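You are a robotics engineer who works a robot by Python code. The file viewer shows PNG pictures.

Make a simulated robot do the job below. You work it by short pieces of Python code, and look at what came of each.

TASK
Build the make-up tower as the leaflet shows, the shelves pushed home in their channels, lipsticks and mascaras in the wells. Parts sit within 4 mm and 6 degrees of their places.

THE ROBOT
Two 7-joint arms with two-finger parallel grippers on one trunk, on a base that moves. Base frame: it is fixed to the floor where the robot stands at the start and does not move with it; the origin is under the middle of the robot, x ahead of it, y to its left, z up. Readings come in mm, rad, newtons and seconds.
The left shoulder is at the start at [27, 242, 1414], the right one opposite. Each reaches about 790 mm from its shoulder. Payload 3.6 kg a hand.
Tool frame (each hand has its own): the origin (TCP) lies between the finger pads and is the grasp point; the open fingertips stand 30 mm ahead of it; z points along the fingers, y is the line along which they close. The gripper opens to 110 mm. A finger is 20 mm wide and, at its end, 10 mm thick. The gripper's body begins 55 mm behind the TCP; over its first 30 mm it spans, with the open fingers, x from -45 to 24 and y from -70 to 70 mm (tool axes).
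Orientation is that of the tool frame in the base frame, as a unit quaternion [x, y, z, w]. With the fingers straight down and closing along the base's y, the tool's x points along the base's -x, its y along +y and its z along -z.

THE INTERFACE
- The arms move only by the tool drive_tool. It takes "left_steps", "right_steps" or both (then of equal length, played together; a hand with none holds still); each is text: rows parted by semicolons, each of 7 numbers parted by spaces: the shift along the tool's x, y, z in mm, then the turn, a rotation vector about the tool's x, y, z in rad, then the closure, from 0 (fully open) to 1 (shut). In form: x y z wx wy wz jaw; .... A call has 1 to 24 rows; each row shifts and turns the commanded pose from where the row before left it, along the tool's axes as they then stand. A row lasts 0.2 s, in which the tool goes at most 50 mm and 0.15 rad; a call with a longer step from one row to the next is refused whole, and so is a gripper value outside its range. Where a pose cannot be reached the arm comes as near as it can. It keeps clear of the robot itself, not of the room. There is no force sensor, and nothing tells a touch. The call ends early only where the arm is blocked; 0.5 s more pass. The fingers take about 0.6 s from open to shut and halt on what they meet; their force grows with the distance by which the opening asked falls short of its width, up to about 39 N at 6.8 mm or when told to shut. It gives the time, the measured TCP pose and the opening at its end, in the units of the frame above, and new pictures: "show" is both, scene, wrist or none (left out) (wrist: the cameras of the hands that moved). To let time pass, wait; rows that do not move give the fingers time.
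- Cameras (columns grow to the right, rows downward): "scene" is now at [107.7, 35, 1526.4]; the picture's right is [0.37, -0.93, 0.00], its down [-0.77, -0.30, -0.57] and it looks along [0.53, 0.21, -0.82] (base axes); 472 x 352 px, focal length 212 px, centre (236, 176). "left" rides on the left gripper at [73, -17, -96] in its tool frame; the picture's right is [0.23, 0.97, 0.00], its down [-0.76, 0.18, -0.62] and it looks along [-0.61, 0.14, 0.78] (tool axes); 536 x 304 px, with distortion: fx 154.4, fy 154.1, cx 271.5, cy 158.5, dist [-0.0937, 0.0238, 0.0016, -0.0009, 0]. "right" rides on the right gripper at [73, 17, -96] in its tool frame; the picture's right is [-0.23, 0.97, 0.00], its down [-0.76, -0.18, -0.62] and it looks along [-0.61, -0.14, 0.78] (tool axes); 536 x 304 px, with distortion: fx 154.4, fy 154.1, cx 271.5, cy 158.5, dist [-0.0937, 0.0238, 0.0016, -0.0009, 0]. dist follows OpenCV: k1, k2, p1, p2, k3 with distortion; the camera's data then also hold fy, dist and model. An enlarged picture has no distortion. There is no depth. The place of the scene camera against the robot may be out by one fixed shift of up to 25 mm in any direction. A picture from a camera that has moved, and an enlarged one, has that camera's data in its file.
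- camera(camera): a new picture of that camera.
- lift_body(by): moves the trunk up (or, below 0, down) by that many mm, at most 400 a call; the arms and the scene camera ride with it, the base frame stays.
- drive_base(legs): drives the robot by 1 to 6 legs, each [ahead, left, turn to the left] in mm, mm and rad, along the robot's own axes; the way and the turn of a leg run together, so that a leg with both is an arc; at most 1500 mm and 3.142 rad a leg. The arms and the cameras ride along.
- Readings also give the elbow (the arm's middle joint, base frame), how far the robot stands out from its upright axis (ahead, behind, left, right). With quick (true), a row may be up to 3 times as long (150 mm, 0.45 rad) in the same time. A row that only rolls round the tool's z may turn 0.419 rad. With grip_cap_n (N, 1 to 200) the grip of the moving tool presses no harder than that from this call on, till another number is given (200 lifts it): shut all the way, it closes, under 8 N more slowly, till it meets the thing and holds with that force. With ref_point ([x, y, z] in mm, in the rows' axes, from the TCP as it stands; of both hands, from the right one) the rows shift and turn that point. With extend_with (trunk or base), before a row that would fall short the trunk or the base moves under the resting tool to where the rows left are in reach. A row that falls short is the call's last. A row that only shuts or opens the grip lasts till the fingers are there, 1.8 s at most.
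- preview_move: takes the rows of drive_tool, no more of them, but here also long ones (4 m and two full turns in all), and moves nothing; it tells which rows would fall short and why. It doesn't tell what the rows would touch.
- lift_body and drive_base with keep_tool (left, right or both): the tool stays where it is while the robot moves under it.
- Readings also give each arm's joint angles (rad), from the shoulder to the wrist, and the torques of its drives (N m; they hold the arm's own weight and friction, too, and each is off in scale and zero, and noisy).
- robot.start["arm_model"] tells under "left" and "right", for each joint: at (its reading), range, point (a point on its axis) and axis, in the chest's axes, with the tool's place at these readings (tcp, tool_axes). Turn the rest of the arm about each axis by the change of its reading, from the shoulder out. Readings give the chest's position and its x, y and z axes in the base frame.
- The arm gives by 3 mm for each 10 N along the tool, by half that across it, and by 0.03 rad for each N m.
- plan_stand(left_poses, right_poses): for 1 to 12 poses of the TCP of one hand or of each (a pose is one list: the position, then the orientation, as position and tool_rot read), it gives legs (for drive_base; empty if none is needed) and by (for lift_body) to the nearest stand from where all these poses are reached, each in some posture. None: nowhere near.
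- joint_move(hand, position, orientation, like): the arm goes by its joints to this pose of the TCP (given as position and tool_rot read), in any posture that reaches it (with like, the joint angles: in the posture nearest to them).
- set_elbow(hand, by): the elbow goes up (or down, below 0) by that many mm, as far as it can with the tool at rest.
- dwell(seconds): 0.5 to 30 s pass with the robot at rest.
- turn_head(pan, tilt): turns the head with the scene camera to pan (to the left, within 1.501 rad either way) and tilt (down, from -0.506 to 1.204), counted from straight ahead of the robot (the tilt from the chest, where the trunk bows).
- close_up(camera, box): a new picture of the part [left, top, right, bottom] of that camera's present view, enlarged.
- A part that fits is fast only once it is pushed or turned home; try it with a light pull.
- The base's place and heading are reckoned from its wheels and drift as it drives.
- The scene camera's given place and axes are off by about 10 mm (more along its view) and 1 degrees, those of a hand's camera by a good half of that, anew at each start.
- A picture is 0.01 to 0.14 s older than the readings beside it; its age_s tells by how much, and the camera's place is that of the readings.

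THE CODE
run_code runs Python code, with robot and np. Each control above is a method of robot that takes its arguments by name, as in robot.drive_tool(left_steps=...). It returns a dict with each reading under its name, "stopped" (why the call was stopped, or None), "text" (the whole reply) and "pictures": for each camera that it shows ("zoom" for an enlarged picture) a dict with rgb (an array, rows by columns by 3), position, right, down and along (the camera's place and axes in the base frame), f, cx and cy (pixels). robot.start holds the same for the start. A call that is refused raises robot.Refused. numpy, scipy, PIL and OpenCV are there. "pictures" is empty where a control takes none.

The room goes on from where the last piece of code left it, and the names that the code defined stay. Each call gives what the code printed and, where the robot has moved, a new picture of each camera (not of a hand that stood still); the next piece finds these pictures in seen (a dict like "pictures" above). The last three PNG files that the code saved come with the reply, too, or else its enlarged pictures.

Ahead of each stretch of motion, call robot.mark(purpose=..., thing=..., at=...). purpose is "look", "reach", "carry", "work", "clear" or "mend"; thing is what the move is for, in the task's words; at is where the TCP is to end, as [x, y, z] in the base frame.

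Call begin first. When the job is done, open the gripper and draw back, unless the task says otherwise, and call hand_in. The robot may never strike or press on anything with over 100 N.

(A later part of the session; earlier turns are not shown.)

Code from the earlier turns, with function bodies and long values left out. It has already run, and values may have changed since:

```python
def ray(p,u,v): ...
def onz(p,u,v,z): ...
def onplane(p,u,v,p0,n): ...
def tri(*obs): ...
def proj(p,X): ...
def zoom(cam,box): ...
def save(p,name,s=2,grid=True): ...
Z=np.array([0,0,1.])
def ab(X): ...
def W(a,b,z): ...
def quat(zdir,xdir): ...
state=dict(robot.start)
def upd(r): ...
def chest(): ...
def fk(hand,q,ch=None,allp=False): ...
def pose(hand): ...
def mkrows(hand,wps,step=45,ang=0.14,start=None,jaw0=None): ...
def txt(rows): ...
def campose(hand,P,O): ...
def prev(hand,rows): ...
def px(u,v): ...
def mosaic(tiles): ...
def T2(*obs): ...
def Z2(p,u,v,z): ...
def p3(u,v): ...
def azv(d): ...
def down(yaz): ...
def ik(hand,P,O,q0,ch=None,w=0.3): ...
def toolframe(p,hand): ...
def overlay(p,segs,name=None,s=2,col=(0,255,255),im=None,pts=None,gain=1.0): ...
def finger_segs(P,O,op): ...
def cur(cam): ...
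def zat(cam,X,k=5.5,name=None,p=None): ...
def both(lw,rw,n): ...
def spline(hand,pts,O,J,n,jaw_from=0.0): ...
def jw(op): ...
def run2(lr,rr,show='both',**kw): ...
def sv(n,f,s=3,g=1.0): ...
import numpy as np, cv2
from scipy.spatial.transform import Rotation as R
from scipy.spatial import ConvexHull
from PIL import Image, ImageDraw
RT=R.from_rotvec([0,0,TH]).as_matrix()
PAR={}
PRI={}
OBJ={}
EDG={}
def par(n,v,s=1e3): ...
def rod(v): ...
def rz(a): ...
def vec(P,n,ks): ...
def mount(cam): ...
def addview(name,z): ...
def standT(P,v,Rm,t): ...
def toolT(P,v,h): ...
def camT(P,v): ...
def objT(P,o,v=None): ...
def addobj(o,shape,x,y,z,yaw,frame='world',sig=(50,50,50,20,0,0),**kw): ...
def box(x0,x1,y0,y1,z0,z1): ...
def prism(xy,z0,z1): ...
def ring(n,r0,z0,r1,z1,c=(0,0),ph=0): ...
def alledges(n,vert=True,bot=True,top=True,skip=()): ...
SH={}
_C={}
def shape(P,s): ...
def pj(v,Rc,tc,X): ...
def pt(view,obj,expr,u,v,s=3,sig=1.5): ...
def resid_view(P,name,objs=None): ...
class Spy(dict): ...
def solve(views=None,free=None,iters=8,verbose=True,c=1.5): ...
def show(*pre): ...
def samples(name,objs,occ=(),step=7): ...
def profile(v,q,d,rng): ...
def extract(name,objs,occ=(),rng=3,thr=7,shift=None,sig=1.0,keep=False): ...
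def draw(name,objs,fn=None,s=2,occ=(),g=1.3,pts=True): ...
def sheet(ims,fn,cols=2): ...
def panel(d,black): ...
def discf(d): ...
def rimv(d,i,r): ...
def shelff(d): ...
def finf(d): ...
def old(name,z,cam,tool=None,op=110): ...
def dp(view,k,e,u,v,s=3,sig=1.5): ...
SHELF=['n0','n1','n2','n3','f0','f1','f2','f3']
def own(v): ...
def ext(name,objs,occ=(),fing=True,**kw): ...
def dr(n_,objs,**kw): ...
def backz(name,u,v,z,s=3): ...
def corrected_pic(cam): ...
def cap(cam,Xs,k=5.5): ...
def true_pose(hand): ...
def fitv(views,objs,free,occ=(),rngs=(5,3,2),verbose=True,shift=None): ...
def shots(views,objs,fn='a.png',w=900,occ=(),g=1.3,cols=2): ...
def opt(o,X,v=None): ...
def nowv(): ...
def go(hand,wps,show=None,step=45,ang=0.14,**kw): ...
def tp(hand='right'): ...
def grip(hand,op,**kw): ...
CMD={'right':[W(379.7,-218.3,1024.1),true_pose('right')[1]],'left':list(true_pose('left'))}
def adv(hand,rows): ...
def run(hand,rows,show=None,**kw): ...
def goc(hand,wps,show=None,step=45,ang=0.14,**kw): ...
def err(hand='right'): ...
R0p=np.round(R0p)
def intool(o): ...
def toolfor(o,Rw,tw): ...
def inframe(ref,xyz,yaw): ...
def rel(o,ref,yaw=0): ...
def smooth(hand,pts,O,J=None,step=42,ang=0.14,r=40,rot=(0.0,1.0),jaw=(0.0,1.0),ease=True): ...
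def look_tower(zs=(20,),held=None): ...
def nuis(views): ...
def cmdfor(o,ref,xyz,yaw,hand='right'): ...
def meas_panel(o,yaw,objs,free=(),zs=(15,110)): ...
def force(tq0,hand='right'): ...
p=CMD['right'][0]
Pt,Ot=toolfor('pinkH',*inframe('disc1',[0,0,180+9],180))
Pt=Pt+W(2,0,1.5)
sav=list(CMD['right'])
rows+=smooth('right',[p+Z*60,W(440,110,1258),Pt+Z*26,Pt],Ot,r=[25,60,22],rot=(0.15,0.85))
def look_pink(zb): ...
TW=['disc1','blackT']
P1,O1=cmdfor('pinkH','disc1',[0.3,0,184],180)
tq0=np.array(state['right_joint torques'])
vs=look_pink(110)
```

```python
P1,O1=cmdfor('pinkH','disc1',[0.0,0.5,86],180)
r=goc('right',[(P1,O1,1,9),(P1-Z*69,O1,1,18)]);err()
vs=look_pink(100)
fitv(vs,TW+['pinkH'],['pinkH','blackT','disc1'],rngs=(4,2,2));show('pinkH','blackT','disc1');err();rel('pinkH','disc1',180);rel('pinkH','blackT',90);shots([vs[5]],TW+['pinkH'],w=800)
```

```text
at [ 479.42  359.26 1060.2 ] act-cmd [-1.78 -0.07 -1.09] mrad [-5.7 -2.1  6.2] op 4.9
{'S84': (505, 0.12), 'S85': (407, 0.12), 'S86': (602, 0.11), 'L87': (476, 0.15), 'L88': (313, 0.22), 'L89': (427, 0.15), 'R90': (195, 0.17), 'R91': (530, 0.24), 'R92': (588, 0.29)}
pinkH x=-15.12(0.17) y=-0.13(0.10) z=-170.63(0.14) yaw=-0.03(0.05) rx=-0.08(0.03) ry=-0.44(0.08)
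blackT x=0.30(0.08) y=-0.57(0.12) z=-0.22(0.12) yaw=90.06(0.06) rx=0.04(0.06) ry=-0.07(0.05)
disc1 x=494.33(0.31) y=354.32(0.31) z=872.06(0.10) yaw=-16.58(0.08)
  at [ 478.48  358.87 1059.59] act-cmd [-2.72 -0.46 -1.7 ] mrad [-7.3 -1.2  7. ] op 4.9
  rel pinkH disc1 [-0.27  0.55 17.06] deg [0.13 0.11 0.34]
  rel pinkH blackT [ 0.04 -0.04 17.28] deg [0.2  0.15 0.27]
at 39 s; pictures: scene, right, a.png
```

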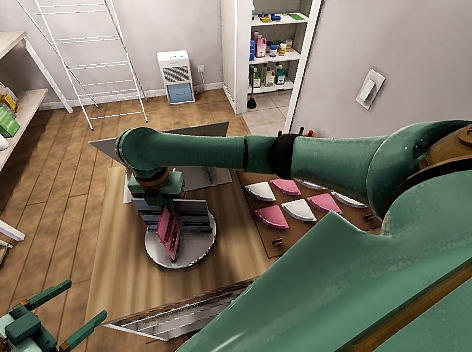

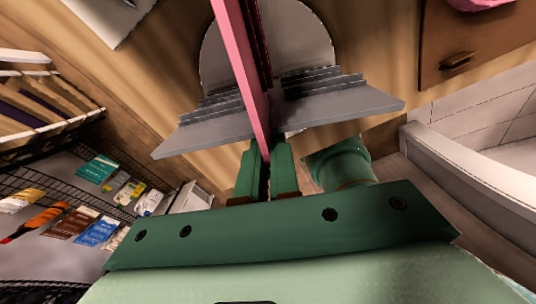

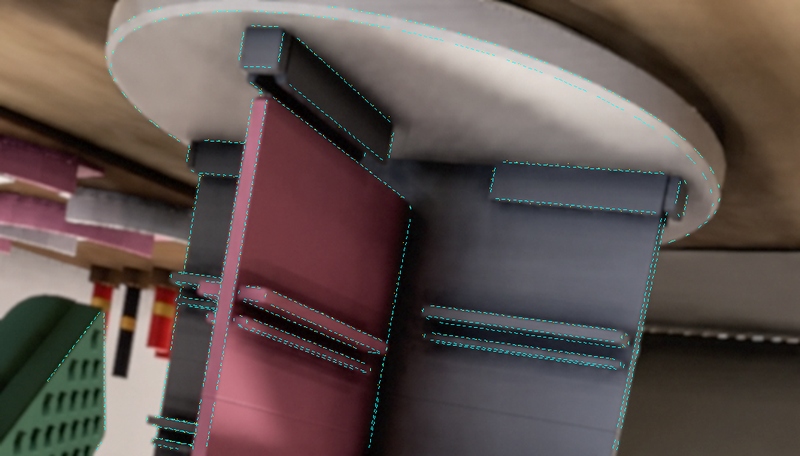

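```python
P1,O1=cmdfor('pinkH','disc1',[0.0,0.2,12],180)
robot.mark(purpose='work',thing='pink panel',at=list(P1-Z*12))
tq0=np.array(state['right_joint torques'])
r=goc('right',[(P1,O1,1,6),(P1-Z*16.5,O1,1,5.5)]);err();force(tq0)
vs=look_pink(100)
fitv(vs,TW+['pinkH'],['pinkH','blackT','disc1'],rngs=(4,2,2));show('pinkH','blackT','disc1');err();rel('pinkH','disc1',180);shots([vs[5],vs[4]],TW+['pinkH'],w=800)
```

```text
at [ 480.3  358.3 1040.9] act-cmd [-1.09 -1.46  1.14] mrad [-5.4 -0.   4. ] op 4.9
  hand pushes (a,b,z) N [ -0.3   5.3 -11. ] Nm [-0.55  0.13 -0.08]
{'S93': (474, 0.13), 'S94': (377, 0.12), 'S95': (566, 0.11), 'L96': (535, 0.15), 'L97': (339, 0.21), 'L98': (464, 0.16), 'R99': (133, 0.38), 'R100': (332, 0.48), 'R101': (327, 0.43)}
pinkH x=-15.72(0.20) y=-0.25(0.21) z=-169.73(0.17) yaw=-0.01(0.07) rx=-0.17(0.07) ry=-0.22(0.09)
blackT x=0.19(0.14) y=-0.41(0.15) z=-0.09(0.15) yaw=90.00(0.07) rx=0.23(0.06) ry=-0.04(0.05)
disc1 x=494.36(0.32) y=354.08(0.31) z=872.02(0.10) yaw=-16.54(0.09)
  at [ 479.25  358.9  1041.36] act-cmd [-2.14 -0.86  1.6 ] mrad [-8.7  4.   4.6] op 4.9
  rel pinkH disc1 [-0.39  0.2  -0.34] deg [ 0.07 -0.05 -0.16]
at 40 s; pictures: scene, right, a.png
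```

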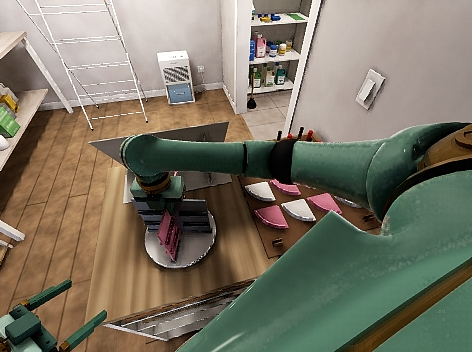

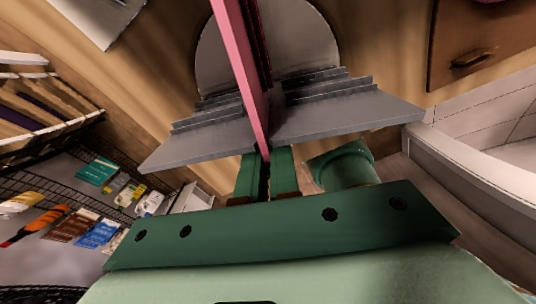

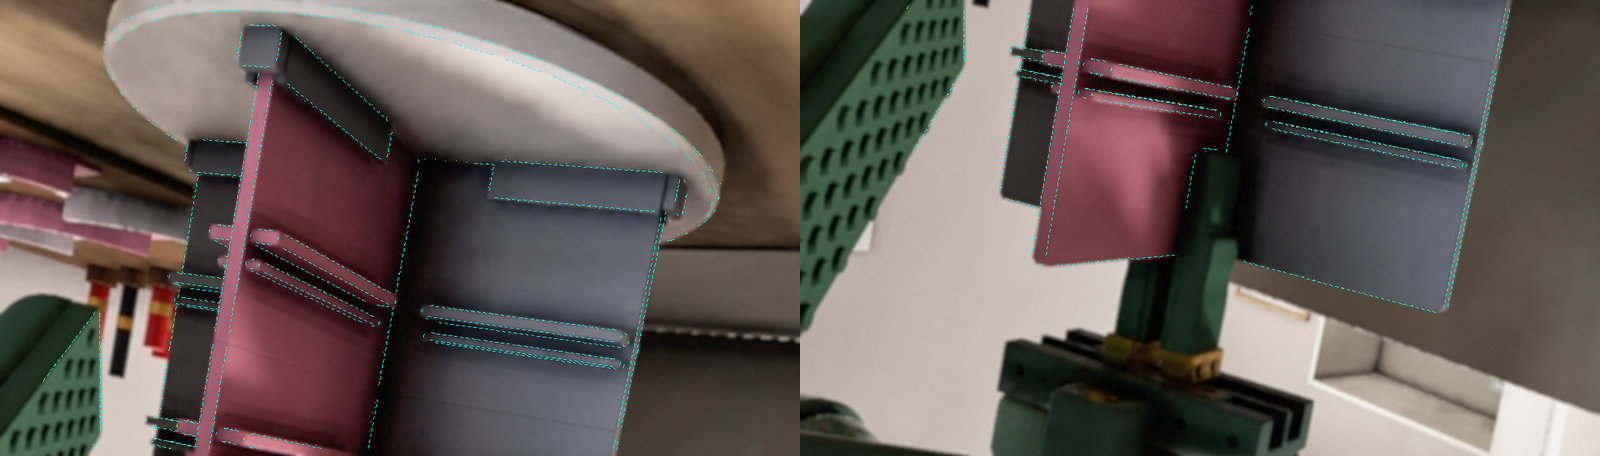

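```python
r=goc('right',[(CMD['right'][0]+Z*6.8,None,1,7)]);err();force(tq0)
PAR['pinkH.x']=-15.2;PAR['pinkH.z']=-170.6;PAR['pinkH.y']=-0.12;PAR['pinkH.ry']=-0.4;PAR['pinkH.rx']=-0.08
vs=look_pink(100)
fitv(vs,TW+['pinkH'],['pinkH','blackT','disc1'],rngs=(7,4,2,2));show('pinkH','blackT','disc1');err();rel('pinkH','disc1',180);shots([vs[4],vs[6]],TW+['pinkH'],w=1000,g=1.6)
```

```text
at [ 479.05  360.19 1044.8 ] act-cmd [-2.35  0.43 -1.76] mrad [-9.8 -0.8  0. ] op 4.9
  hand pushes (a,b,z) N [1.6 0.1 1.7] Nm [-0.02  0.36  0.03]
{'S102': (484, 0.12), 'S103': (380, 0.13), 'S104': (578, 0.1), 'L105': (540, 0.15), 'L106': (347, 0.22), 'L107': (465, 0.17), 'R108': (219, 0.26), 'R109': (515, 0.26), 'R110': (439, 0.47)}
pinkH x=-15.38(0.18) y=0.22(0.18) z=-170.81(0.14) yaw=0.05(0.06) rx=0.04(0.06) ry=-0.37(0.09)
blackT x=0.04(0.12) y=-0.29(0.14) z=0.12(0.14) yaw=89.86(0.07) rx=-0.02(0.06) ry=0.17(0.05)
disc1 x=494.31(0.32) y=354.27(0.31) z=872.05(0.10) yaw=-16.54(0.09)
  at [ 478.27  359.9  1043.65] act-cmd [-3.12  0.14 -2.91] mrad [-9.2 -1.7  2.2] op 4.9
  rel pinkH disc1 [ 0.12 -0.01  0.93] deg [ 0.21  0.13 -0.23]
at 41 s; pictures: scene, a.png
```

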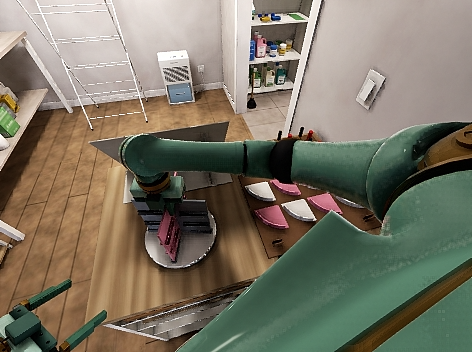

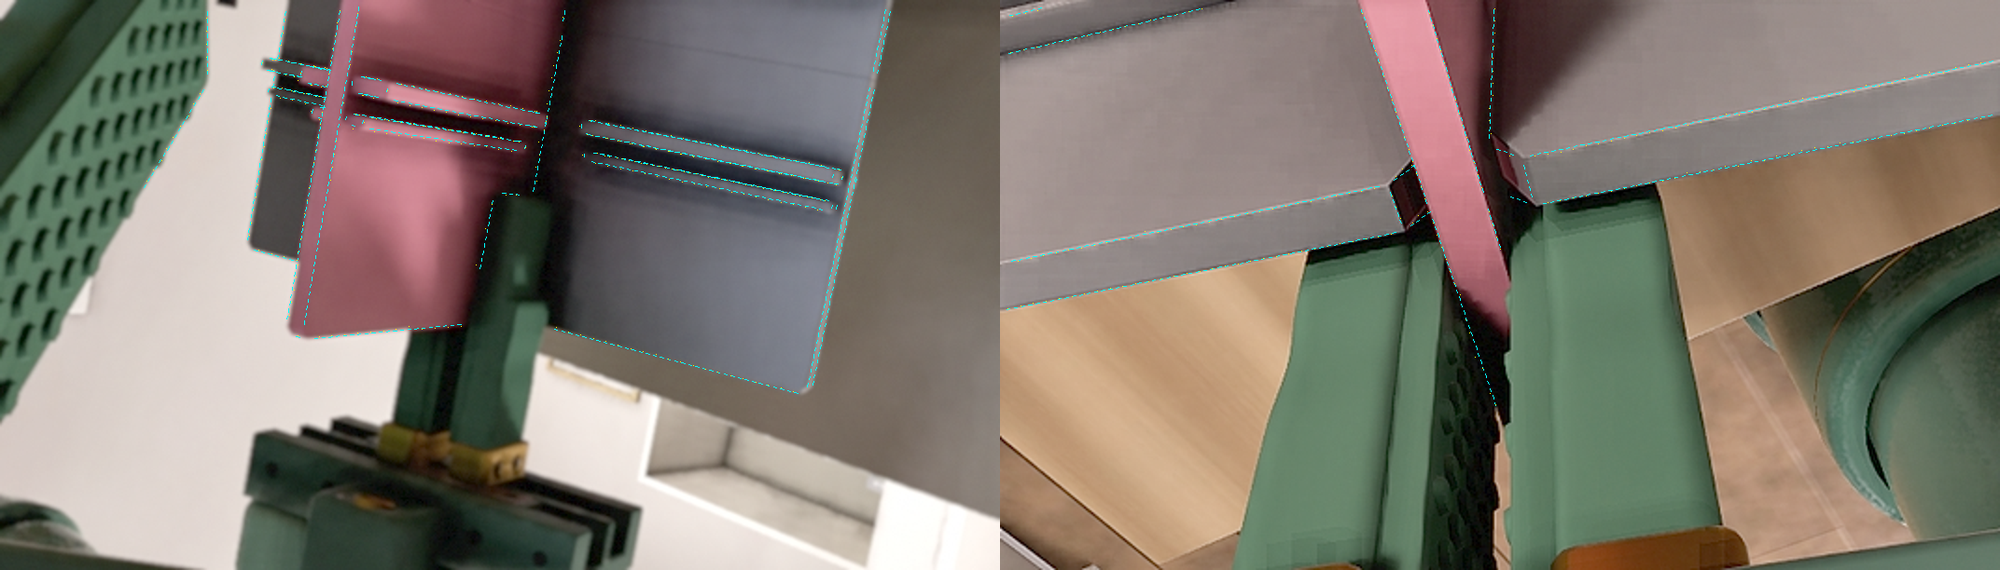

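```python
pz=CMD['right'][0].copy()
r=goc('right',[(pz-Z*11.3,None,1,6)]);err();force(tq0)
vs=look_pink(100);fitv(vs,TW+['pinkH'],['pinkH','blackT','disc1'],rngs=(6,3,2),verbose=False);show('pinkH','blackT','disc1');err();rel('pinkH','disc1',180)
r=goc('right',[(pz+Z*0.5,None,1,6)]);err();force(tq0)
vs=look_pink(100);fitv(vs,TW+['pinkH'],['pinkH','blackT','disc1'],rngs=(6,3,2),verbose=False);show('pinkH','blackT','disc1');err();rel('pinkH','disc1',180)
Image.new('RGB',(8,8)).save('a.png')
```

```text
at [ 480.48  358.97 1042.2 ] act-cmd [-0.91 -0.78  6.94] mrad [-9.2  1.1  0. ] op 4.9
  hand pushes (a,b,z) N [ -0.5   7.8 -26.2] Nm [-0.58 -0.01 -0.06]
pinkH x=-15.12(0.19) y=0.10(0.19) z=-170.73(0.14) yaw=-0.01(0.07) rx=0.00(0.06) ry=-0.42(0.09)
blackT x=-0.05(0.13) y=-0.29(0.14) z=-0.03(0.14) yaw=89.82(0.07) rx=0.27(0.06) ry=0.15(0.05)
disc1 x=494.27(0.32) y=353.76(0.31) z=872.01(0.10) yaw=-16.64(0.09)
  at [ 479.18  359.04 1042.28] act-cmd [-2.22 -0.72  7.01] mrad [-8.6  0.3  2.7] op 4.9
  rel pinkH disc1 [-0.28 -0.07 -0.36] deg [ 0.18 -0.04 -0.17]
  at [ 479.37  359.48 1046.2 ] act-cmd [-2.02 -0.28 -0.86] mrad [-9.8 -0.8  0. ] op 4.9
  hand pushes (a,b,z) N [ 1.4 -0.1  2.7] Nm [-0.14  0.39 -0.01]
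pinkH x=-15.25(0.18) y=0.14(0.18) z=-170.77(0.14) yaw=0.03(0.06) rx=0.01(0.06) ry=-0.48(0.09)
blackT x=-0.09(0.12) y=-0.18(0.14) z=0.01(0.14) yaw=89.85(0.07) rx=-0.05(0.06) ry=0.08(0.05)
disc1 x=494.46(0.32) y=354.17(0.31) z=872.03(0.10) yaw=-16.57(0.09)
  at [ 478.09  359.85 1044.64] act-cmd [-3.31  0.1  -2.42] mrad [-9.6 -2.3  1.7] op 4.9
  rel pinkH disc1 [ 0.45 -0.01  1.98] deg [ 0.19  0.06 -0.24]
at 42 s; pictures: scene, a.png
```

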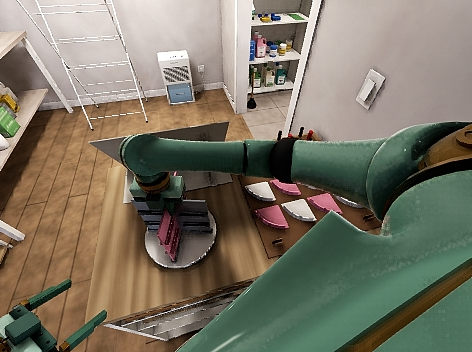

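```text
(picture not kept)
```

```python
r=run('right',mkrows('right',[(pz-Z*4.5,None,1,6)],start=tuple(CMD['right']))+[np.r_[np.zeros(6),jw(24)]])
GR=91.4;GZ=3.6+3.2+30
def shelf_grasp(n):
    return opt(n,[GR/2**.5,GR/2**.5,GZ]),down(PAR[n+'.yaw']+45)
Pg,Og=shelf_grasp('n0');p=CMD['right'][0]
robot.mark(purpose='clear',thing='pink panel',at=list(p+Z*70))
rows=smooth('right',[p+Z*75,Pg+Z*205],Og,r=[28],rot=(0.2,1.0))
print(len(rows),prev('right',rows))
r=run('right',rows);err()
addobj('pinkT','pink',0,0,0,180,frame='disc1',sig=(1,1,0.3,0.5,0.5,0.5));TW=['disc1','blackT','pinkT']
vt=cap('scene',[opt('disc1',[0,0,140]),opt('disc1',[0,0,40])],4.5)+cap('left',[opt('disc1',[0,0,130]),opt('disc1',[0,0,40])],4.6)+cap('right',[opt('n0',[40,40,0]),opt('n1',[40,40,0]),opt('f1',[40,40,0]),opt('disc1',[0,0,100])],4.5)
fitv(vt,TW+SHELF,TW);show(*TW);err()
robot.mark(purpose='reach',thing='pink shelf',at=list(Pg))
r=upd(robot.lift_body(by=-150,keep_tool='left'));print(r['text'])
```

```text
18 every row is in reach
  at [ 447.98   63.83 1098.8 ] act-cmd [ 0.36 -0.26 -1.04] mrad [-4.7 -5.4 -0.2] op 23.6
{'S129': (553, 0.09), 'S130': (619, 0.09), 'L131': (487, 0.18), 'L132': (520, 0.2), 'R133': (250, 0.09), 'R134': (312, 0.06), 'R135': (325, 0.12), 'R136': (339, 0.23)}
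disc1 x=494.51(0.21) y=353.99(0.25) z=871.94(0.09) yaw=-16.64(0.09)
blackT x=-0.10(0.16) y=-0.16(0.19) z=-0.19(0.14) yaw=89.87(0.09) rx=0.02(0.07) ry=-0.09(0.06)
pinkT x=0.12(0.19) y=0.12(0.17) z=-0.16(0.13) yaw=179.86(0.09) rx=-0.04(0.07) ry=-0.03(0.07)
  at [ 446.35   63.44 1099.06] act-cmd [-1.28 -0.65 -0.78] mrad [-4.9 -3.9  0.2] op 23.6
time_s: 50.0
left_position: [148.2, 633.3, 1001.7]
left_tool_rot: [0.229, 0.848, -0.124, 0.462]
left_opening: 109.9
left_joint angles: [0.017, 0.632, -0.11, 2.253, 1.716, -1.417, -0.288]
left_joint torques: [4.66, 4.23, 3.68, 4.83, 0.42, 0.82, -0.07]
left_elbow: [-256.6, 641.3, 1006.1]
right_position: [413.6, 177.4, 949.8]
right_tool_rot: [-0.504, 0.863, -0.001, -0.002]
right_opening: 23.6
right_joint angles: [0.45, 1.499, -0.831, 2.335, 1.644, -1.541, 0.941]
right_joint torques: [6.97, 7.51, 7.45, 2.5, 0.07, 0.09, 0.03]
right_elbow: [378.6, -94.0, 1228.5]
trunk travel left (down, up): [-379.0, 384.0]
robot x, y, heading: [-34.9, 277.4, 0.686]
stands out: [438.0, 314.0, 498.0, 619.0]
chest position: [-10.4, 299.1, 1265.9]
chest axes: [[0.7712, 0.6308, -0.0859], [-0.6331, 0.7741, 0.0001], [0.0665, 0.0543, 0.9963]]
head pan, tilt: [-0.682, 0.869]
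at 50 s; pictures: scene, right, 361_zoom.png, 362_zoom.png, 363_zoom.png
```

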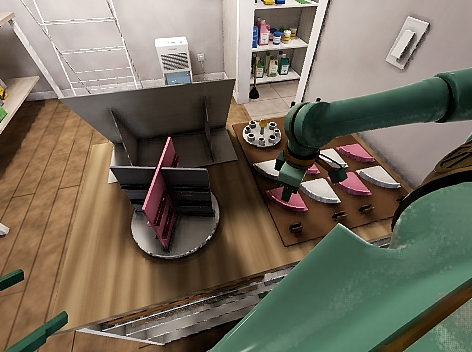

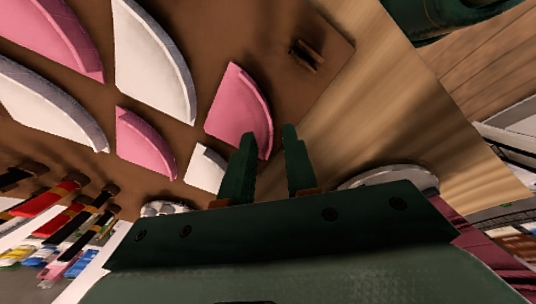

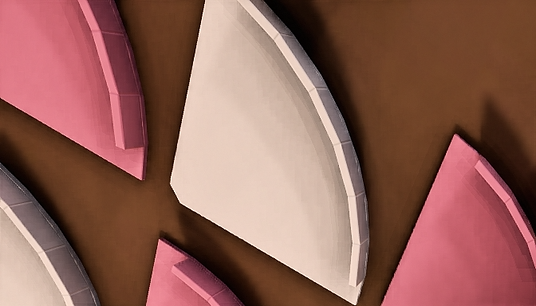

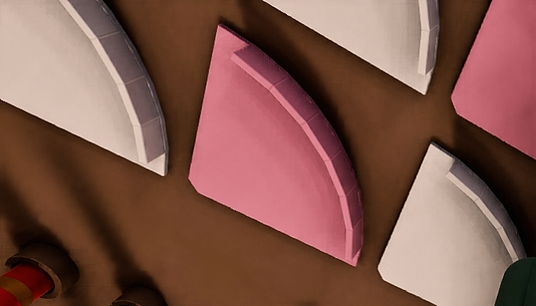

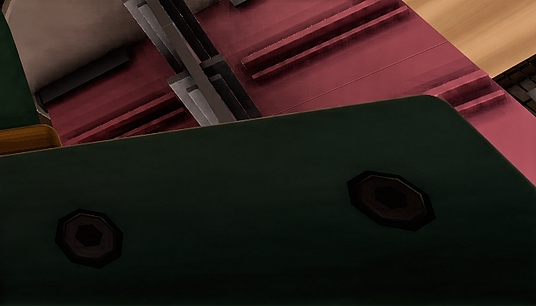

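```python
def quiet(): Image.new('RGB',(8,8)).save('q.png')
ONMAT=list(SHELF)
def look_shelf(n):
    others=sorted([o for o in ONMAT if o!=n],key=lambda o:np.linalg.norm(opt(o,[40,40,0])-opt(n,[40,40,0])))[:2]
    vs=cap('right',[(opt(n,[45,45,5]),3.2),(opt(n,[65,65,15]),5),(opt(n,[15,60,5]),5)]+[(opt(o,[40,40,0]),4) for o in others])
    return vs
vs=look_shelf('n0')+cap('scene',[opt('disc1',[0,0,140]),opt('disc1',[0,0,40]),opt('n1',[40,40,0]),opt('f2',[40,40,0])],4.5)+cap('left',[opt('disc1',[0,0,130]),opt('disc1',[0,0,40])],4.6)
fitv(vs,TW+ONMAT,[],rngs=(6,4,2));nuis(vs)
CMD['right']=[true_pose('right')[0]+W(0.8,0.5,0.3),R.from_rotvec(RT@np.array([4,3,0])/1e3)*true_pose('right')[1]];CMD['left']=list(true_pose('left'))
Pg,Og=shelf_grasp('n0');tp()
p,o=true_pose('right');cp,co=CMD['right']
r=run('right',smooth('right',[cp+(Pg-p)],Og*o.inv()*co));err()
vs=look_shelf('n0');fitv(vs,ONMAT,[]);err();print(ab(Pg));shots(vs[:2],ONMAT,w=800)
```

```text
{'R137': (250, 0.09), 'R138': (135, 0.09), 'R139': (228, 0.13), 'R140': (194, 0.12), 'R141': (205, 0.18), 'S142': (757, 0.13), 'S143': (859, 0.14), 'S144': (279, 0.09), 'S145': (241, 0.08), 'L146': (483, 0.21), 'L147': (520, 0.19)}
n_left_1482_6333_10017 x=0.93(0.22) y=0.45(0.22) z=0.34(0.20) rx=1.61(0.66) ry=0.40(0.79) rz=0.88(0.80)
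n_right_4136_1774_9498 x=0.27(0.05) y=-0.70(0.07) z=0.30(0.11) rx=-2.01(0.64) ry=1.03(0.61) rz=1.36(0.38)
n_s_1078_3100_13863 x=0.15(0.22) y=0.73(0.23) z=0.64(0.15) rx=-0.04(0.35) ry=0.21(0.42) rz=-0.30(0.24)
right [445.73  63.58 949.83] yaz 135.62 zdir [-0.006 -0.005 -1.   ] op 23.6
  at [448.99  64.49 894.9 ] act-cmd [ 0.56 -0.1  -0.24] mrad [-1.6 -4.4  2.5] op 23.6
{'R148': (211, 0.16), 'R149': (124, 0.17), 'R150': (165, 0.11), 'R151': (142, 0.12), 'R152': (133, 0.2)}
  at [448.27  64.21 894.71] act-cmd [-0.16 -0.38 -0.42] mrad [-3.4 -4.8  3.9] op 23.6
[447.629  64.089 894.837]
at 51 s; pictures: scene, right, a.png
```

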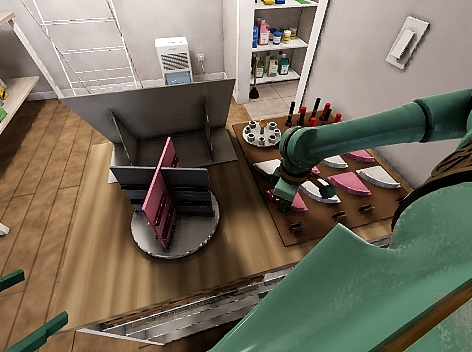

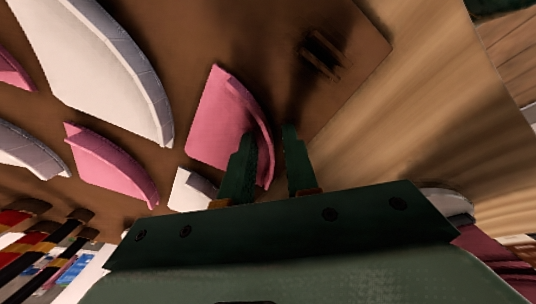

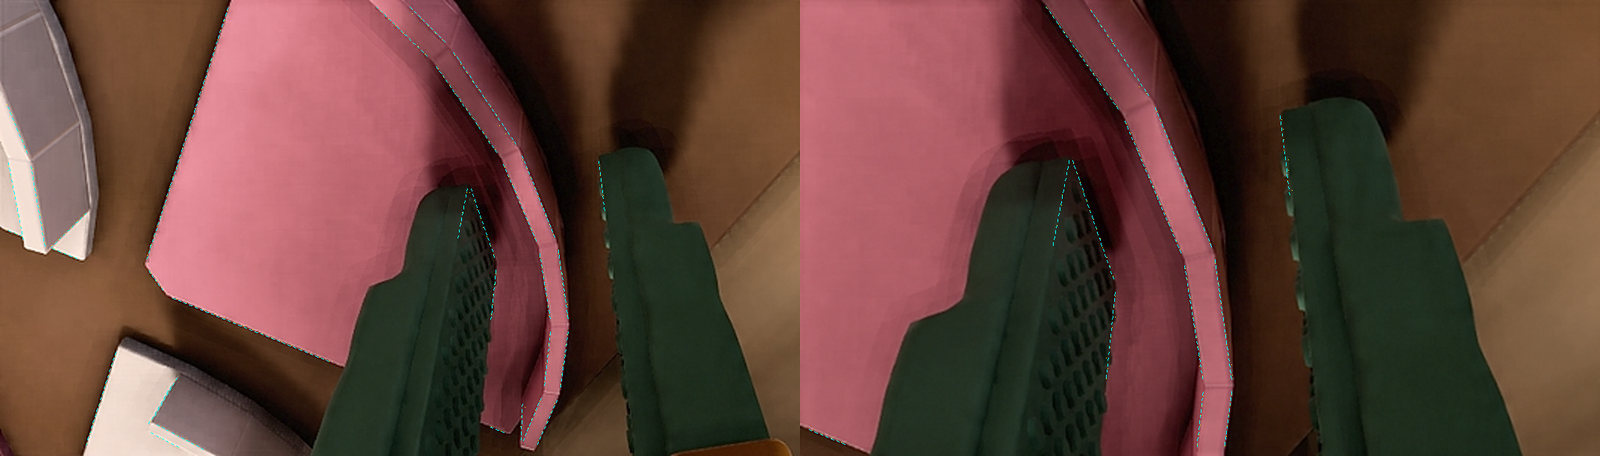

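```python
s2=2**-.5;R0s=np.array([[-s2,s2,0],[s2,s2,0],[0,0,-1.]]).T
def hold(n):
    v=nowv();Ro,to=objT(PAR,n,v);Rt,tt=toolT(PAR,v,'right');Rl=(Rt@R0s).T@Ro;tl=(Rt@R0s).T@(to-tt)
    d=(tl[0]+tl[1])/2+GR*s2;tl[:2]-=d
    addobj(n+'H','shelf',*tl,0,frame='right',sig=(1.5,1.5,1.5,1.5,1.5,1.5),R0=R0s);ONMAT.remove(n);return n+'H'
Hn=hold('n0');show(Hn)
r=grip('right',0)
robot.mark(purpose='carry',thing='pink shelf',at=list(CMD['right'][0]+Z*40))
r=run('right',smooth('right',[CMD['right'][0]+Z*40],CMD['right'][1]));err()
def look_held(n):
    return cap('right',[(opt(n,[45,45,5]),3.2),(opt(n,[75,20,10]),5),(opt(n,[15,70,5]),5)])
vs=look_held(Hn)+cap('right',[opt('n1',[40,40,0])],4)+cap('scene',[opt(Hn,[40,40,0]),opt('disc1',[0,0,100])],5)+cap('left',[opt(Hn,[40,40,0])],6)
fitv(vs,TW+ONMAT+[Hn],[Hn]);show(Hn);err();shots([vs[0],vs[-3]],TW+ONMAT+[Hn],w=800)
```

```text
n0H x=-65.31(0.00) y=-63.95(0.00) z=-36.75(0.00) yaw=0.00(0.00) rx=0.00(0.00) ry=0.00(0.00)
  at [447.6   63.93 933.3 ] act-cmd [-0.83 -0.66 -1.84] mrad [-3.5 -4.9  2.5] op 3.3
{'R153': (229, 0.09), 'R154': (98, 0.14), 'R155': (230, 0.11), 'R156': (191, 0.08), 'S157': (164, 0.1), 'S158': (893, 0.13), 'L159': (219, 0.2)}
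n0H x=-64.95(0.08) y=-64.34(0.18) z=-36.38(0.13) yaw=-0.24(0.08) rx=0.06(0.16) ry=0.20(0.16)
  at [447.57  63.99 934.45] act-cmd [-0.86 -0.6  -0.69] mrad [-3.6 -5.3  3.5] op 3.3
at 53 s; pictures: scene, right, a.png
```

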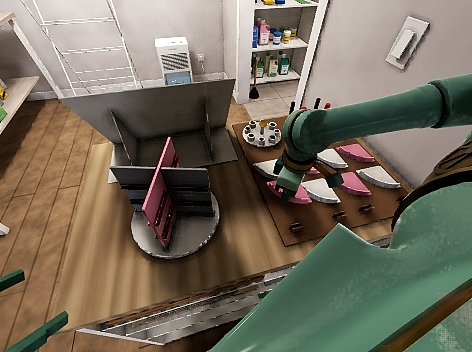

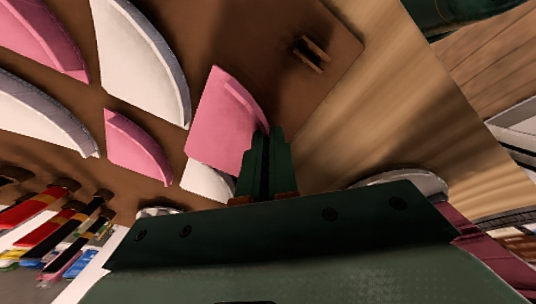

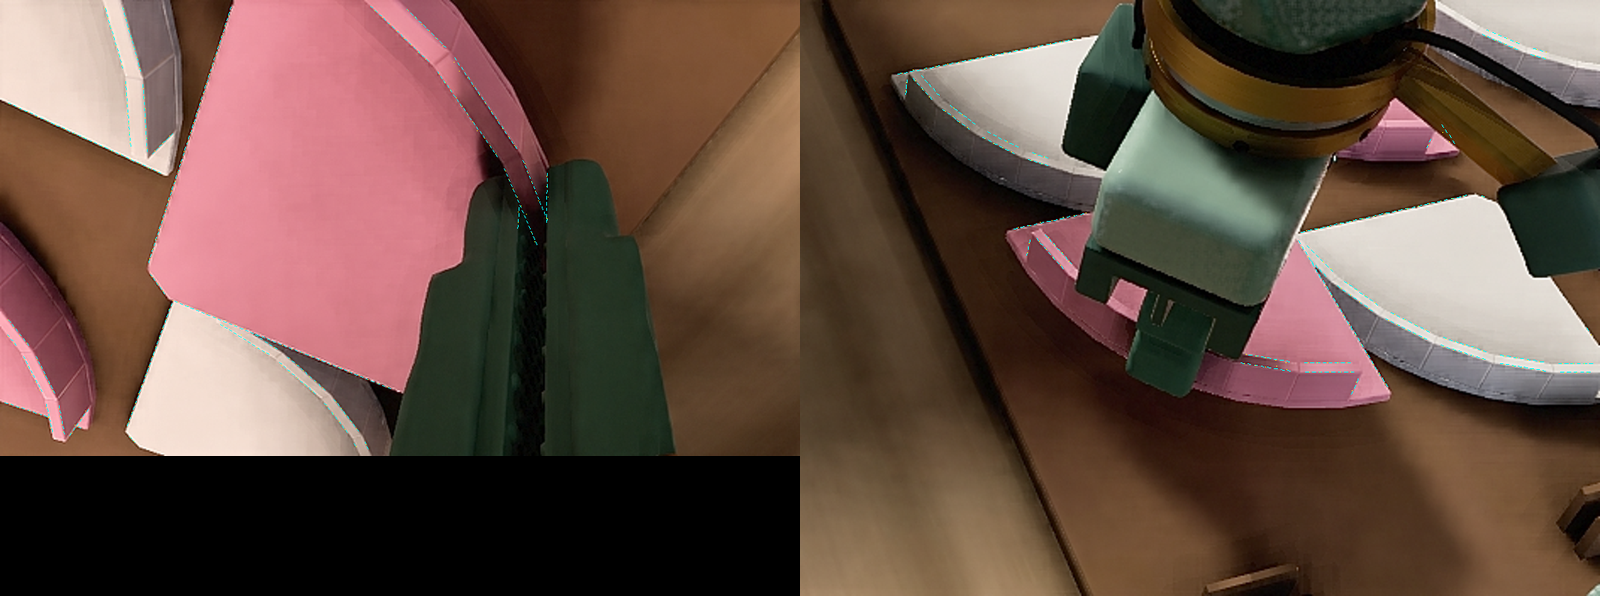

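```python
SH['body']=(lambda d:[(box(-24,24,-58,58,-110,-55),[]),(box(-45,0,-20,20,-110,-55),[]),(ring(12,46,-240,46,-105),[]),(box(68,104,-2,38,-126,-100),[])],'F');_C.clear()
def hull_pts(X,st=6):
    n=len(X)//2;P_=[]
    for a,b in alledges(n):
        m=max(2,int(np.linalg.norm(X[a]-X[b])/st)+1);P_.append(np.linspace(X[a],X[b],m))
    return np.vstack(P_)
def prisms(o,v):
    Ro,to=objT(PAR,o,v);V,_,off,_=shape(PAR,OBJ[o]['shape']);X=V@Ro.T+to
    return [X[a:b] for a,b in zip(off[:-1],off[1:])]
def clear(rows,moving,static,hand='right',bias=None,sub=3):
    v=nowv();Rt,tt=toolT(PAR,v,hand)
    sp=[x for o in static for x in prisms(o,v)];SE=[np.unique(ConvexHull(x).equations.round(5),axis=0) for x in sp];SP=np.vstack([hull_pts(x) for x in sp])
    res={}
    for o in moving:
        mp=[(x-tt)@Rt for x in prisms(o,v)]
        if o.endswith('body'): mp.append(box(62,104,-4,40,-128,-82))
        ME=[np.unique(ConvexHull(x).equations.round(5),axis=0) for x in mp];MP=np.vstack([hull_pts(x) for x in mp])
        p,o_=CMD[hand];ds=[]
        for r_ in rows:
            d=1e9
            for k in range(sub):
                p=p+o_.apply(r_[:3])/sub;f=(k+1)/sub;Rm=(o_*R.from_rotvec(r_[3:6]*f)).as_matrix();pp=p+(bias if bias is not None else 0)
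                X=MP@Rm.T+pp;Y=(SP-pp)@Rm
                d=min(d,min((X@E_[:,:3].T+E_[:,3]).max(1).min() for E_ in SE),min((Y@E_[:,:3].T+E_[:,3]).max(1).min() for E_ in ME))
            o_=o_*R.from_rotvec(r_[3:6]);ds.append(d)
        res[o]=np.round(ds).astype(int);print('  clear',o,res[o].tolist())
    return res
def spose(q,fd,z,ref='disc1'):
    return inframe(ref,rz(q*np.pi/2)@np.array([2.5+fd,2.5+fd,z]),90*q)
def srel(o,q,ref='disc1',lev=60,pr=True):
    v=nowv();Ro,to=objT(PAR,o,v);Rd,td=spose(q,0,lev,ref);pts=np.array([[0,0,0],[18,0,0],[93,0,0],[0,18,0],[0,93,0.]])
    Y=(pts@Ro.T+to-td)@Rd
    if pr: print('  shelf vs seat: face gap x-edge %.2f..%.2f, y-edge %.2f..%.2f; height x-edge %.2f..%.2f, y-edge %.2f..%.2f'%(Y[1,1],Y[2,1],Y[3,0],Y[4,0],Y[1,2],Y[2,2],Y[3,2],Y[4,2]))
    return Y
BI=W(-2.0,0,-1.5)
q=1;lev=60
Pa,Oa=toolfor(Hn,*spose(q,20,lev+14));Pb,Ob=toolfor(Hn,*spose(q,12,lev+5));Oa=R.from_rotvec(RT@np.array([4,3,-2])/1e3)*Oa
top=np.array([Pa[0],Pa[1],1118]);p=CMD['right'][0]
rows=smooth('right',[W(450,110,1120),top-BI,Pa-BI,Pb-BI],Oa,r=[80,25,12],rot=(0.05,0.6))
print(len(rows),prev('right',rows));clear(rows,[Hn,'rbody'],TW+['lfA','lfB','lbody'],bias=BI)
```

```text
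18 every row is in reach
  clear n0H [106, 102, 101, 111, 97, 69, 37, 30, 30, 30, 30, 30, 30, 15, 20, 10, 14, 5]
  clear rbody [102, 97, 91, 87, 83, 104, 119, 122, 122, 121, 121, 121, 120, 99, 59, 20, 18, 13]
at 53 s; pictures: scene
```

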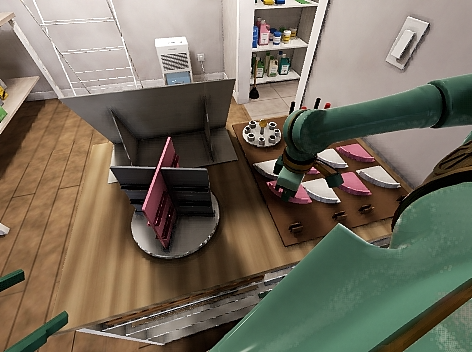

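```python
robot.mark(purpose='carry',thing='pink shelf',at=list(Pb))
r=run('right',rows);err()
INT=[]
def look_ins(Hn,q,lev):
    vs=look_held(Hn)+cap('right',[(opt(Hn,[55,-8,3]),6),(opt(Hn,[-8,60,40]),4),(opt(Hn,[40,-10,70]),4)])
    vs+=cap('left',[(opt(Hn,[40,40,5]),5),(opt('disc1',[0,0,130]),4.5),(opt('disc1',[0,0,30]),4.5)])+cap('scene',[(opt(Hn,[40,40,5]),5),(opt('disc1',[0,0,140]),4.5),(opt('disc1',[0,0,40]),4.5)])
    return vs
def meas_ins(Hn,q,lev,rngs=(6,4,2,2),pics=(0,6),w=800):
    vs=look_ins(Hn,q,lev);fitv(vs,TW+INT+[Hn],[Hn,'disc1'],rngs=rngs,verbose=False)
    print('  res',[round(float(np.median(abs(resid_view(PAR,n_)))),2) if EDG.get(n_) else None for n_ in vs]);show(Hn,'disc1');err();Y=srel(Hn,q,lev=lev)
    if pics: shots([vs[i] for i in pics],TW+INT+[Hn],w=w)
    else: quiet()
    return vs,Y
vs,Y=meas_ins(Hn,q,lev,pics=(0,3,6,9))
```

```text
at [442.39 452.11 974.4 ] act-cmd [-0.92 -0.29 -0.59] mrad [ -3.9 -10.6  -0.9] op 3.3
  res [0.21, 0.26, 0.26, 0.47, 0.25, 0.27, 0.2, 0.2, 0.19, 0.15, 0.14, 0.14]
n0H x=-64.93(0.07) y=-64.10(0.11) z=-36.04(0.13) yaw=-0.33(0.06) rx=0.21(0.11) ry=0.07(0.13)
disc1 x=493.90(0.29) y=354.21(0.29) z=872.00(0.10) yaw=-16.63(0.05)
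  at [442.19 451.87 974.01] act-cmd [-1.12 -0.53 -0.97] mrad [-5.9 -7.4  0.5] op 3.3
  shelf vs seat: face gap x-edge 10.47..10.22, y-edge 11.67..11.92; height x-edge 6.18..6.31, y-edge 6.11..5.94
at 57 s; pictures: scene, right, a.png
```

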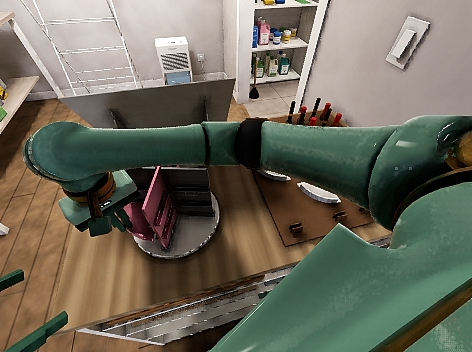

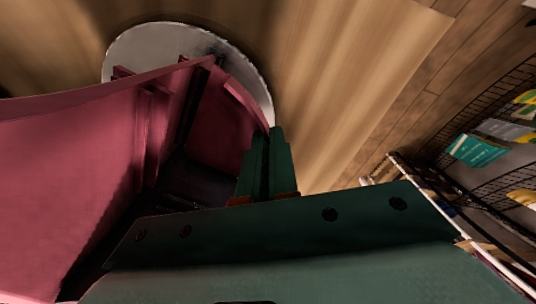

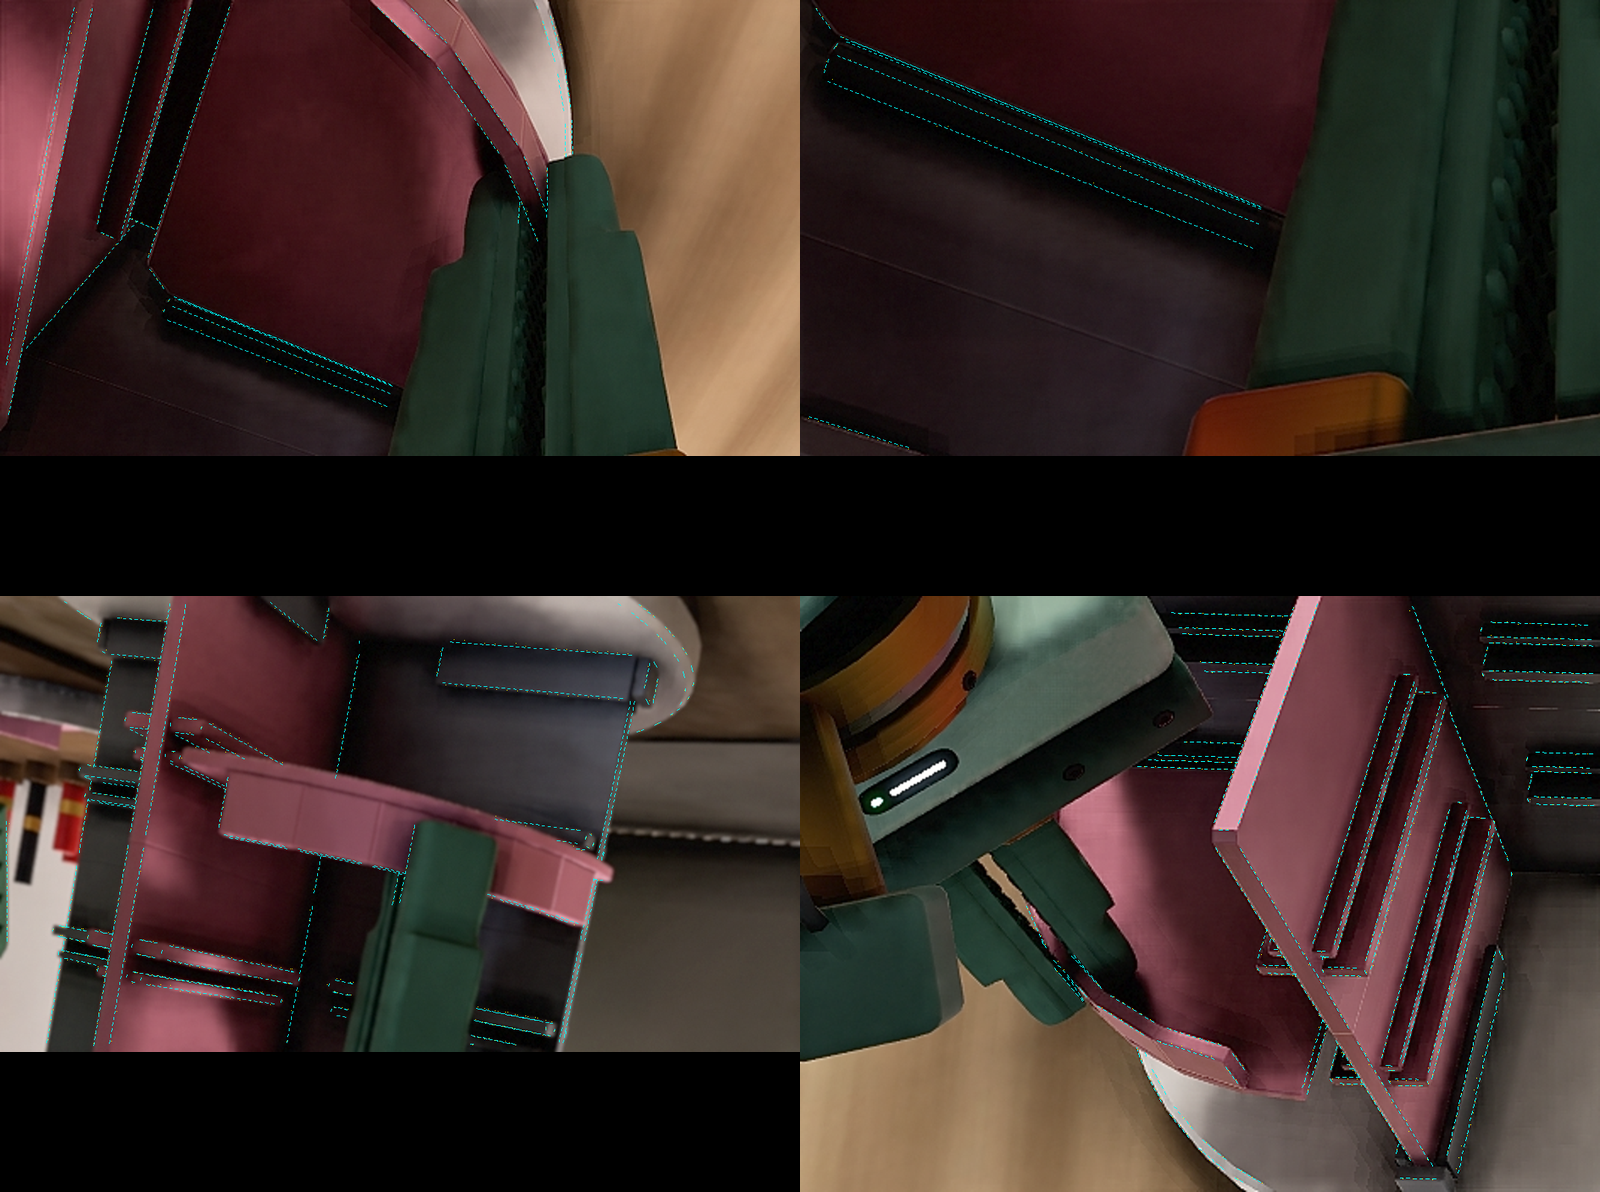

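```python
def scmd(Hn,q,fd,z):
    Pd,Od=toolfor(Hn,*spose(q,fd,z));p,o_=true_pose('right');cp,co=CMD['right']
    return cp+(Pd-p),Od*o_.inv()*co
P1,O1=scmd(Hn,q,8,lev+2.5);P2,_=scmd(Hn,q,7,lev+0.2)
tq0=np.array(state['right_joint torques'])
r=goc('right',[(P1,O1,1),(P2,O1,1)]);err();force(tq0)
vs,Y=meas_ins(Hn,q,lev,rngs=(4,2,2),pics=(6,))
z=cap('left',[opt(Hn,[0,90,2]),opt(Hn,[90,0,2])],10);shots(z,None,'b.png',w=900,g=1.6)
```

```text
at [445.24 446.89 969.  ] act-cmd [ 0.03  0.03 -0.07] mrad [-5.3 -9.5 -4.2] op 3.3
  hand pushes (a,b,z) N [-1.2  0.2 -2.4] Nm [-0.31 -0.14 -0.01]
  res [0.24, 0.21, 0.22, 0.13, 0.24, 0.45, 0.21, 0.2, 0.17, 0.16, 0.15, 0.15]
n0H x=-65.01(0.06) y=-64.28(0.10) z=-36.22(0.09) yaw=-0.32(0.05) rx=0.11(0.09) ry=0.32(0.10)
disc1 x=494.07(0.29) y=354.01(0.29) z=872.00(0.10) yaw=-16.58(0.05)
  at [444.42 446.37 968.4 ] act-cmd [-0.78 -0.49 -0.67] mrad [-7.4 -9.  -2.9] op 3.3
  shelf vs seat: face gap x-edge 6.78..6.47, y-edge 7.02..7.33; height x-edge 0.42..0.02, y-edge 0.45..0.17
at 58 s; pictures: scene, right, a.png, b.png
```

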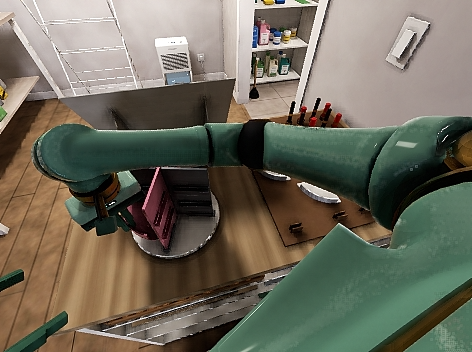

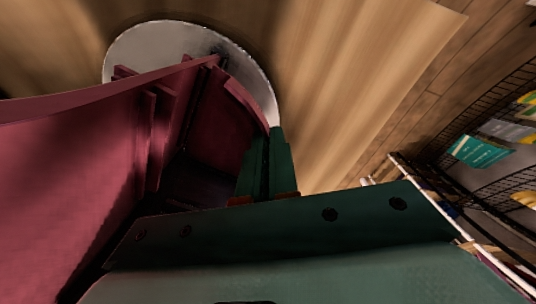

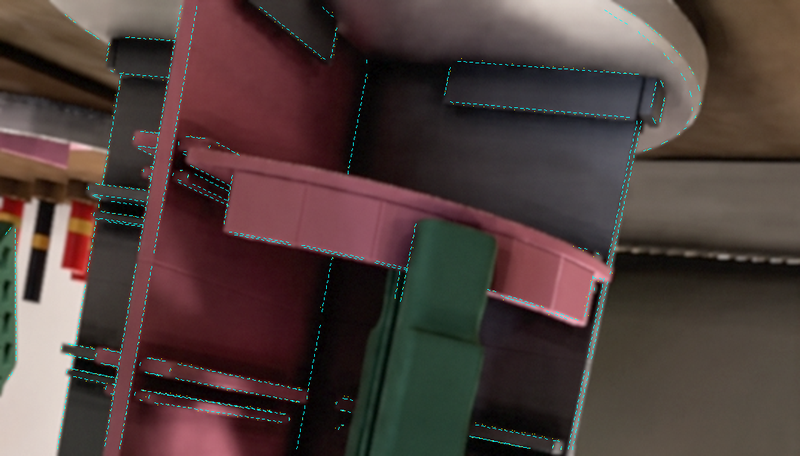

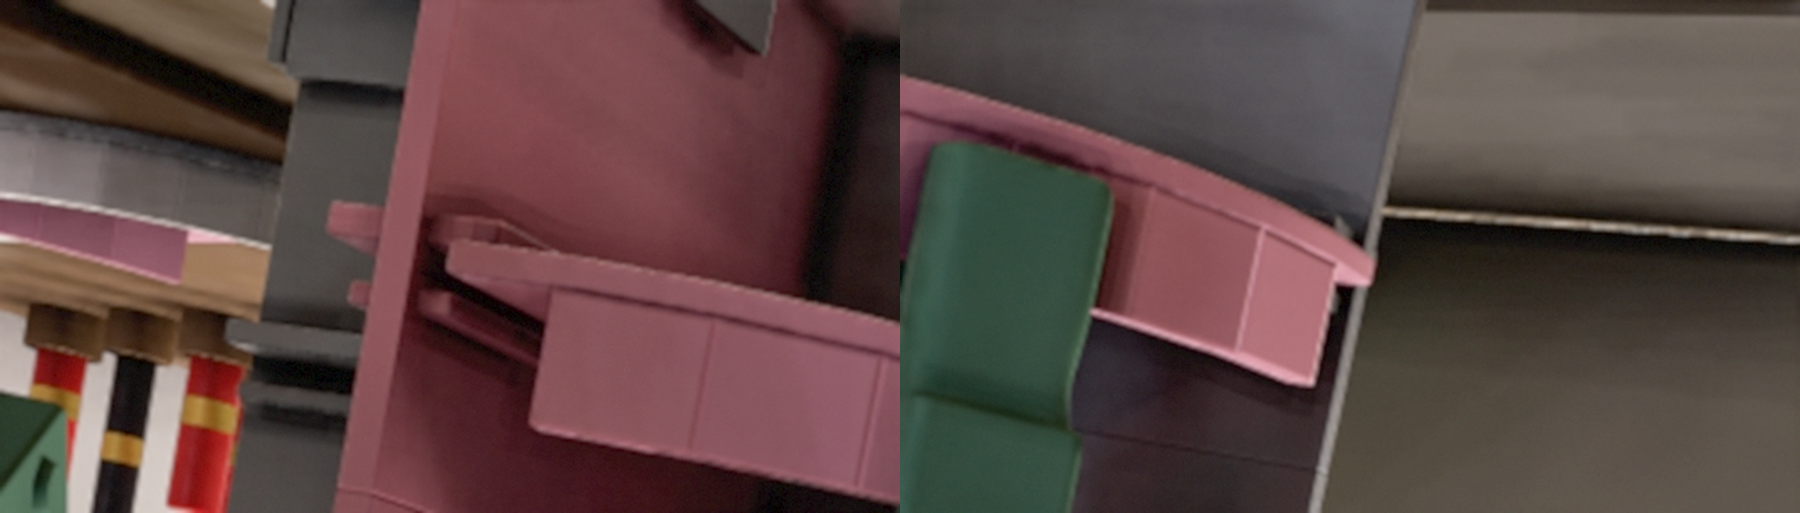

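```python
P1,O1=scmd(Hn,q,-0.6,lev+0.2)
robot.mark(purpose='work',thing='pink shelf',at=list(P1))
tq0=np.array(state['right_joint torques'])
r=goc('right',[(P1,O1,1,3.6)]);err();force(tq0)
PRI['disc1.x']=(PAR['disc1.x'],2);PRI['disc1.y']=(PAR['disc1.y'],2);PRI['disc1.yaw']=(PAR['disc1.yaw'],2)
vs,Y=meas_ins(Hn,q,lev,rngs=(6,4,2,2),pics=(6,9))
```

```text
at [449.33 436.68 968.4 ] act-cmd [-0.6  -0.42 -0.94] mrad [ -3.5 -10.7  -1.9] op 3.3
  hand pushes (a,b,z) N [ 2.  -3.8  0.6] Nm [0.6  0.13 0.09]
  res [0.24, 0.13, 0.32, 0.26, 0.27, 0.2, 0.23, 0.23, 0.2, 0.18, 0.16, 0.18]
n0H x=-64.44(0.13) y=-64.00(0.14) z=-35.78(0.14) yaw=-0.12(0.09) rx=0.17(0.13) ry=-0.47(0.18)
disc1 x=493.73(0.36) y=353.69(0.36) z=872.02(0.10) yaw=-16.55(0.06)
  at [448.68 437.31 967.91] act-cmd [-1.25  0.21 -1.43] mrad [-5.  -6.9  0.5] op 3.3
  shelf vs seat: face gap x-edge 0.11..0.58, y-edge 1.07..0.59; height x-edge -0.14..1.02, y-edge -0.35..-0.06
at 59 s; pictures: scene, right, a.png
```

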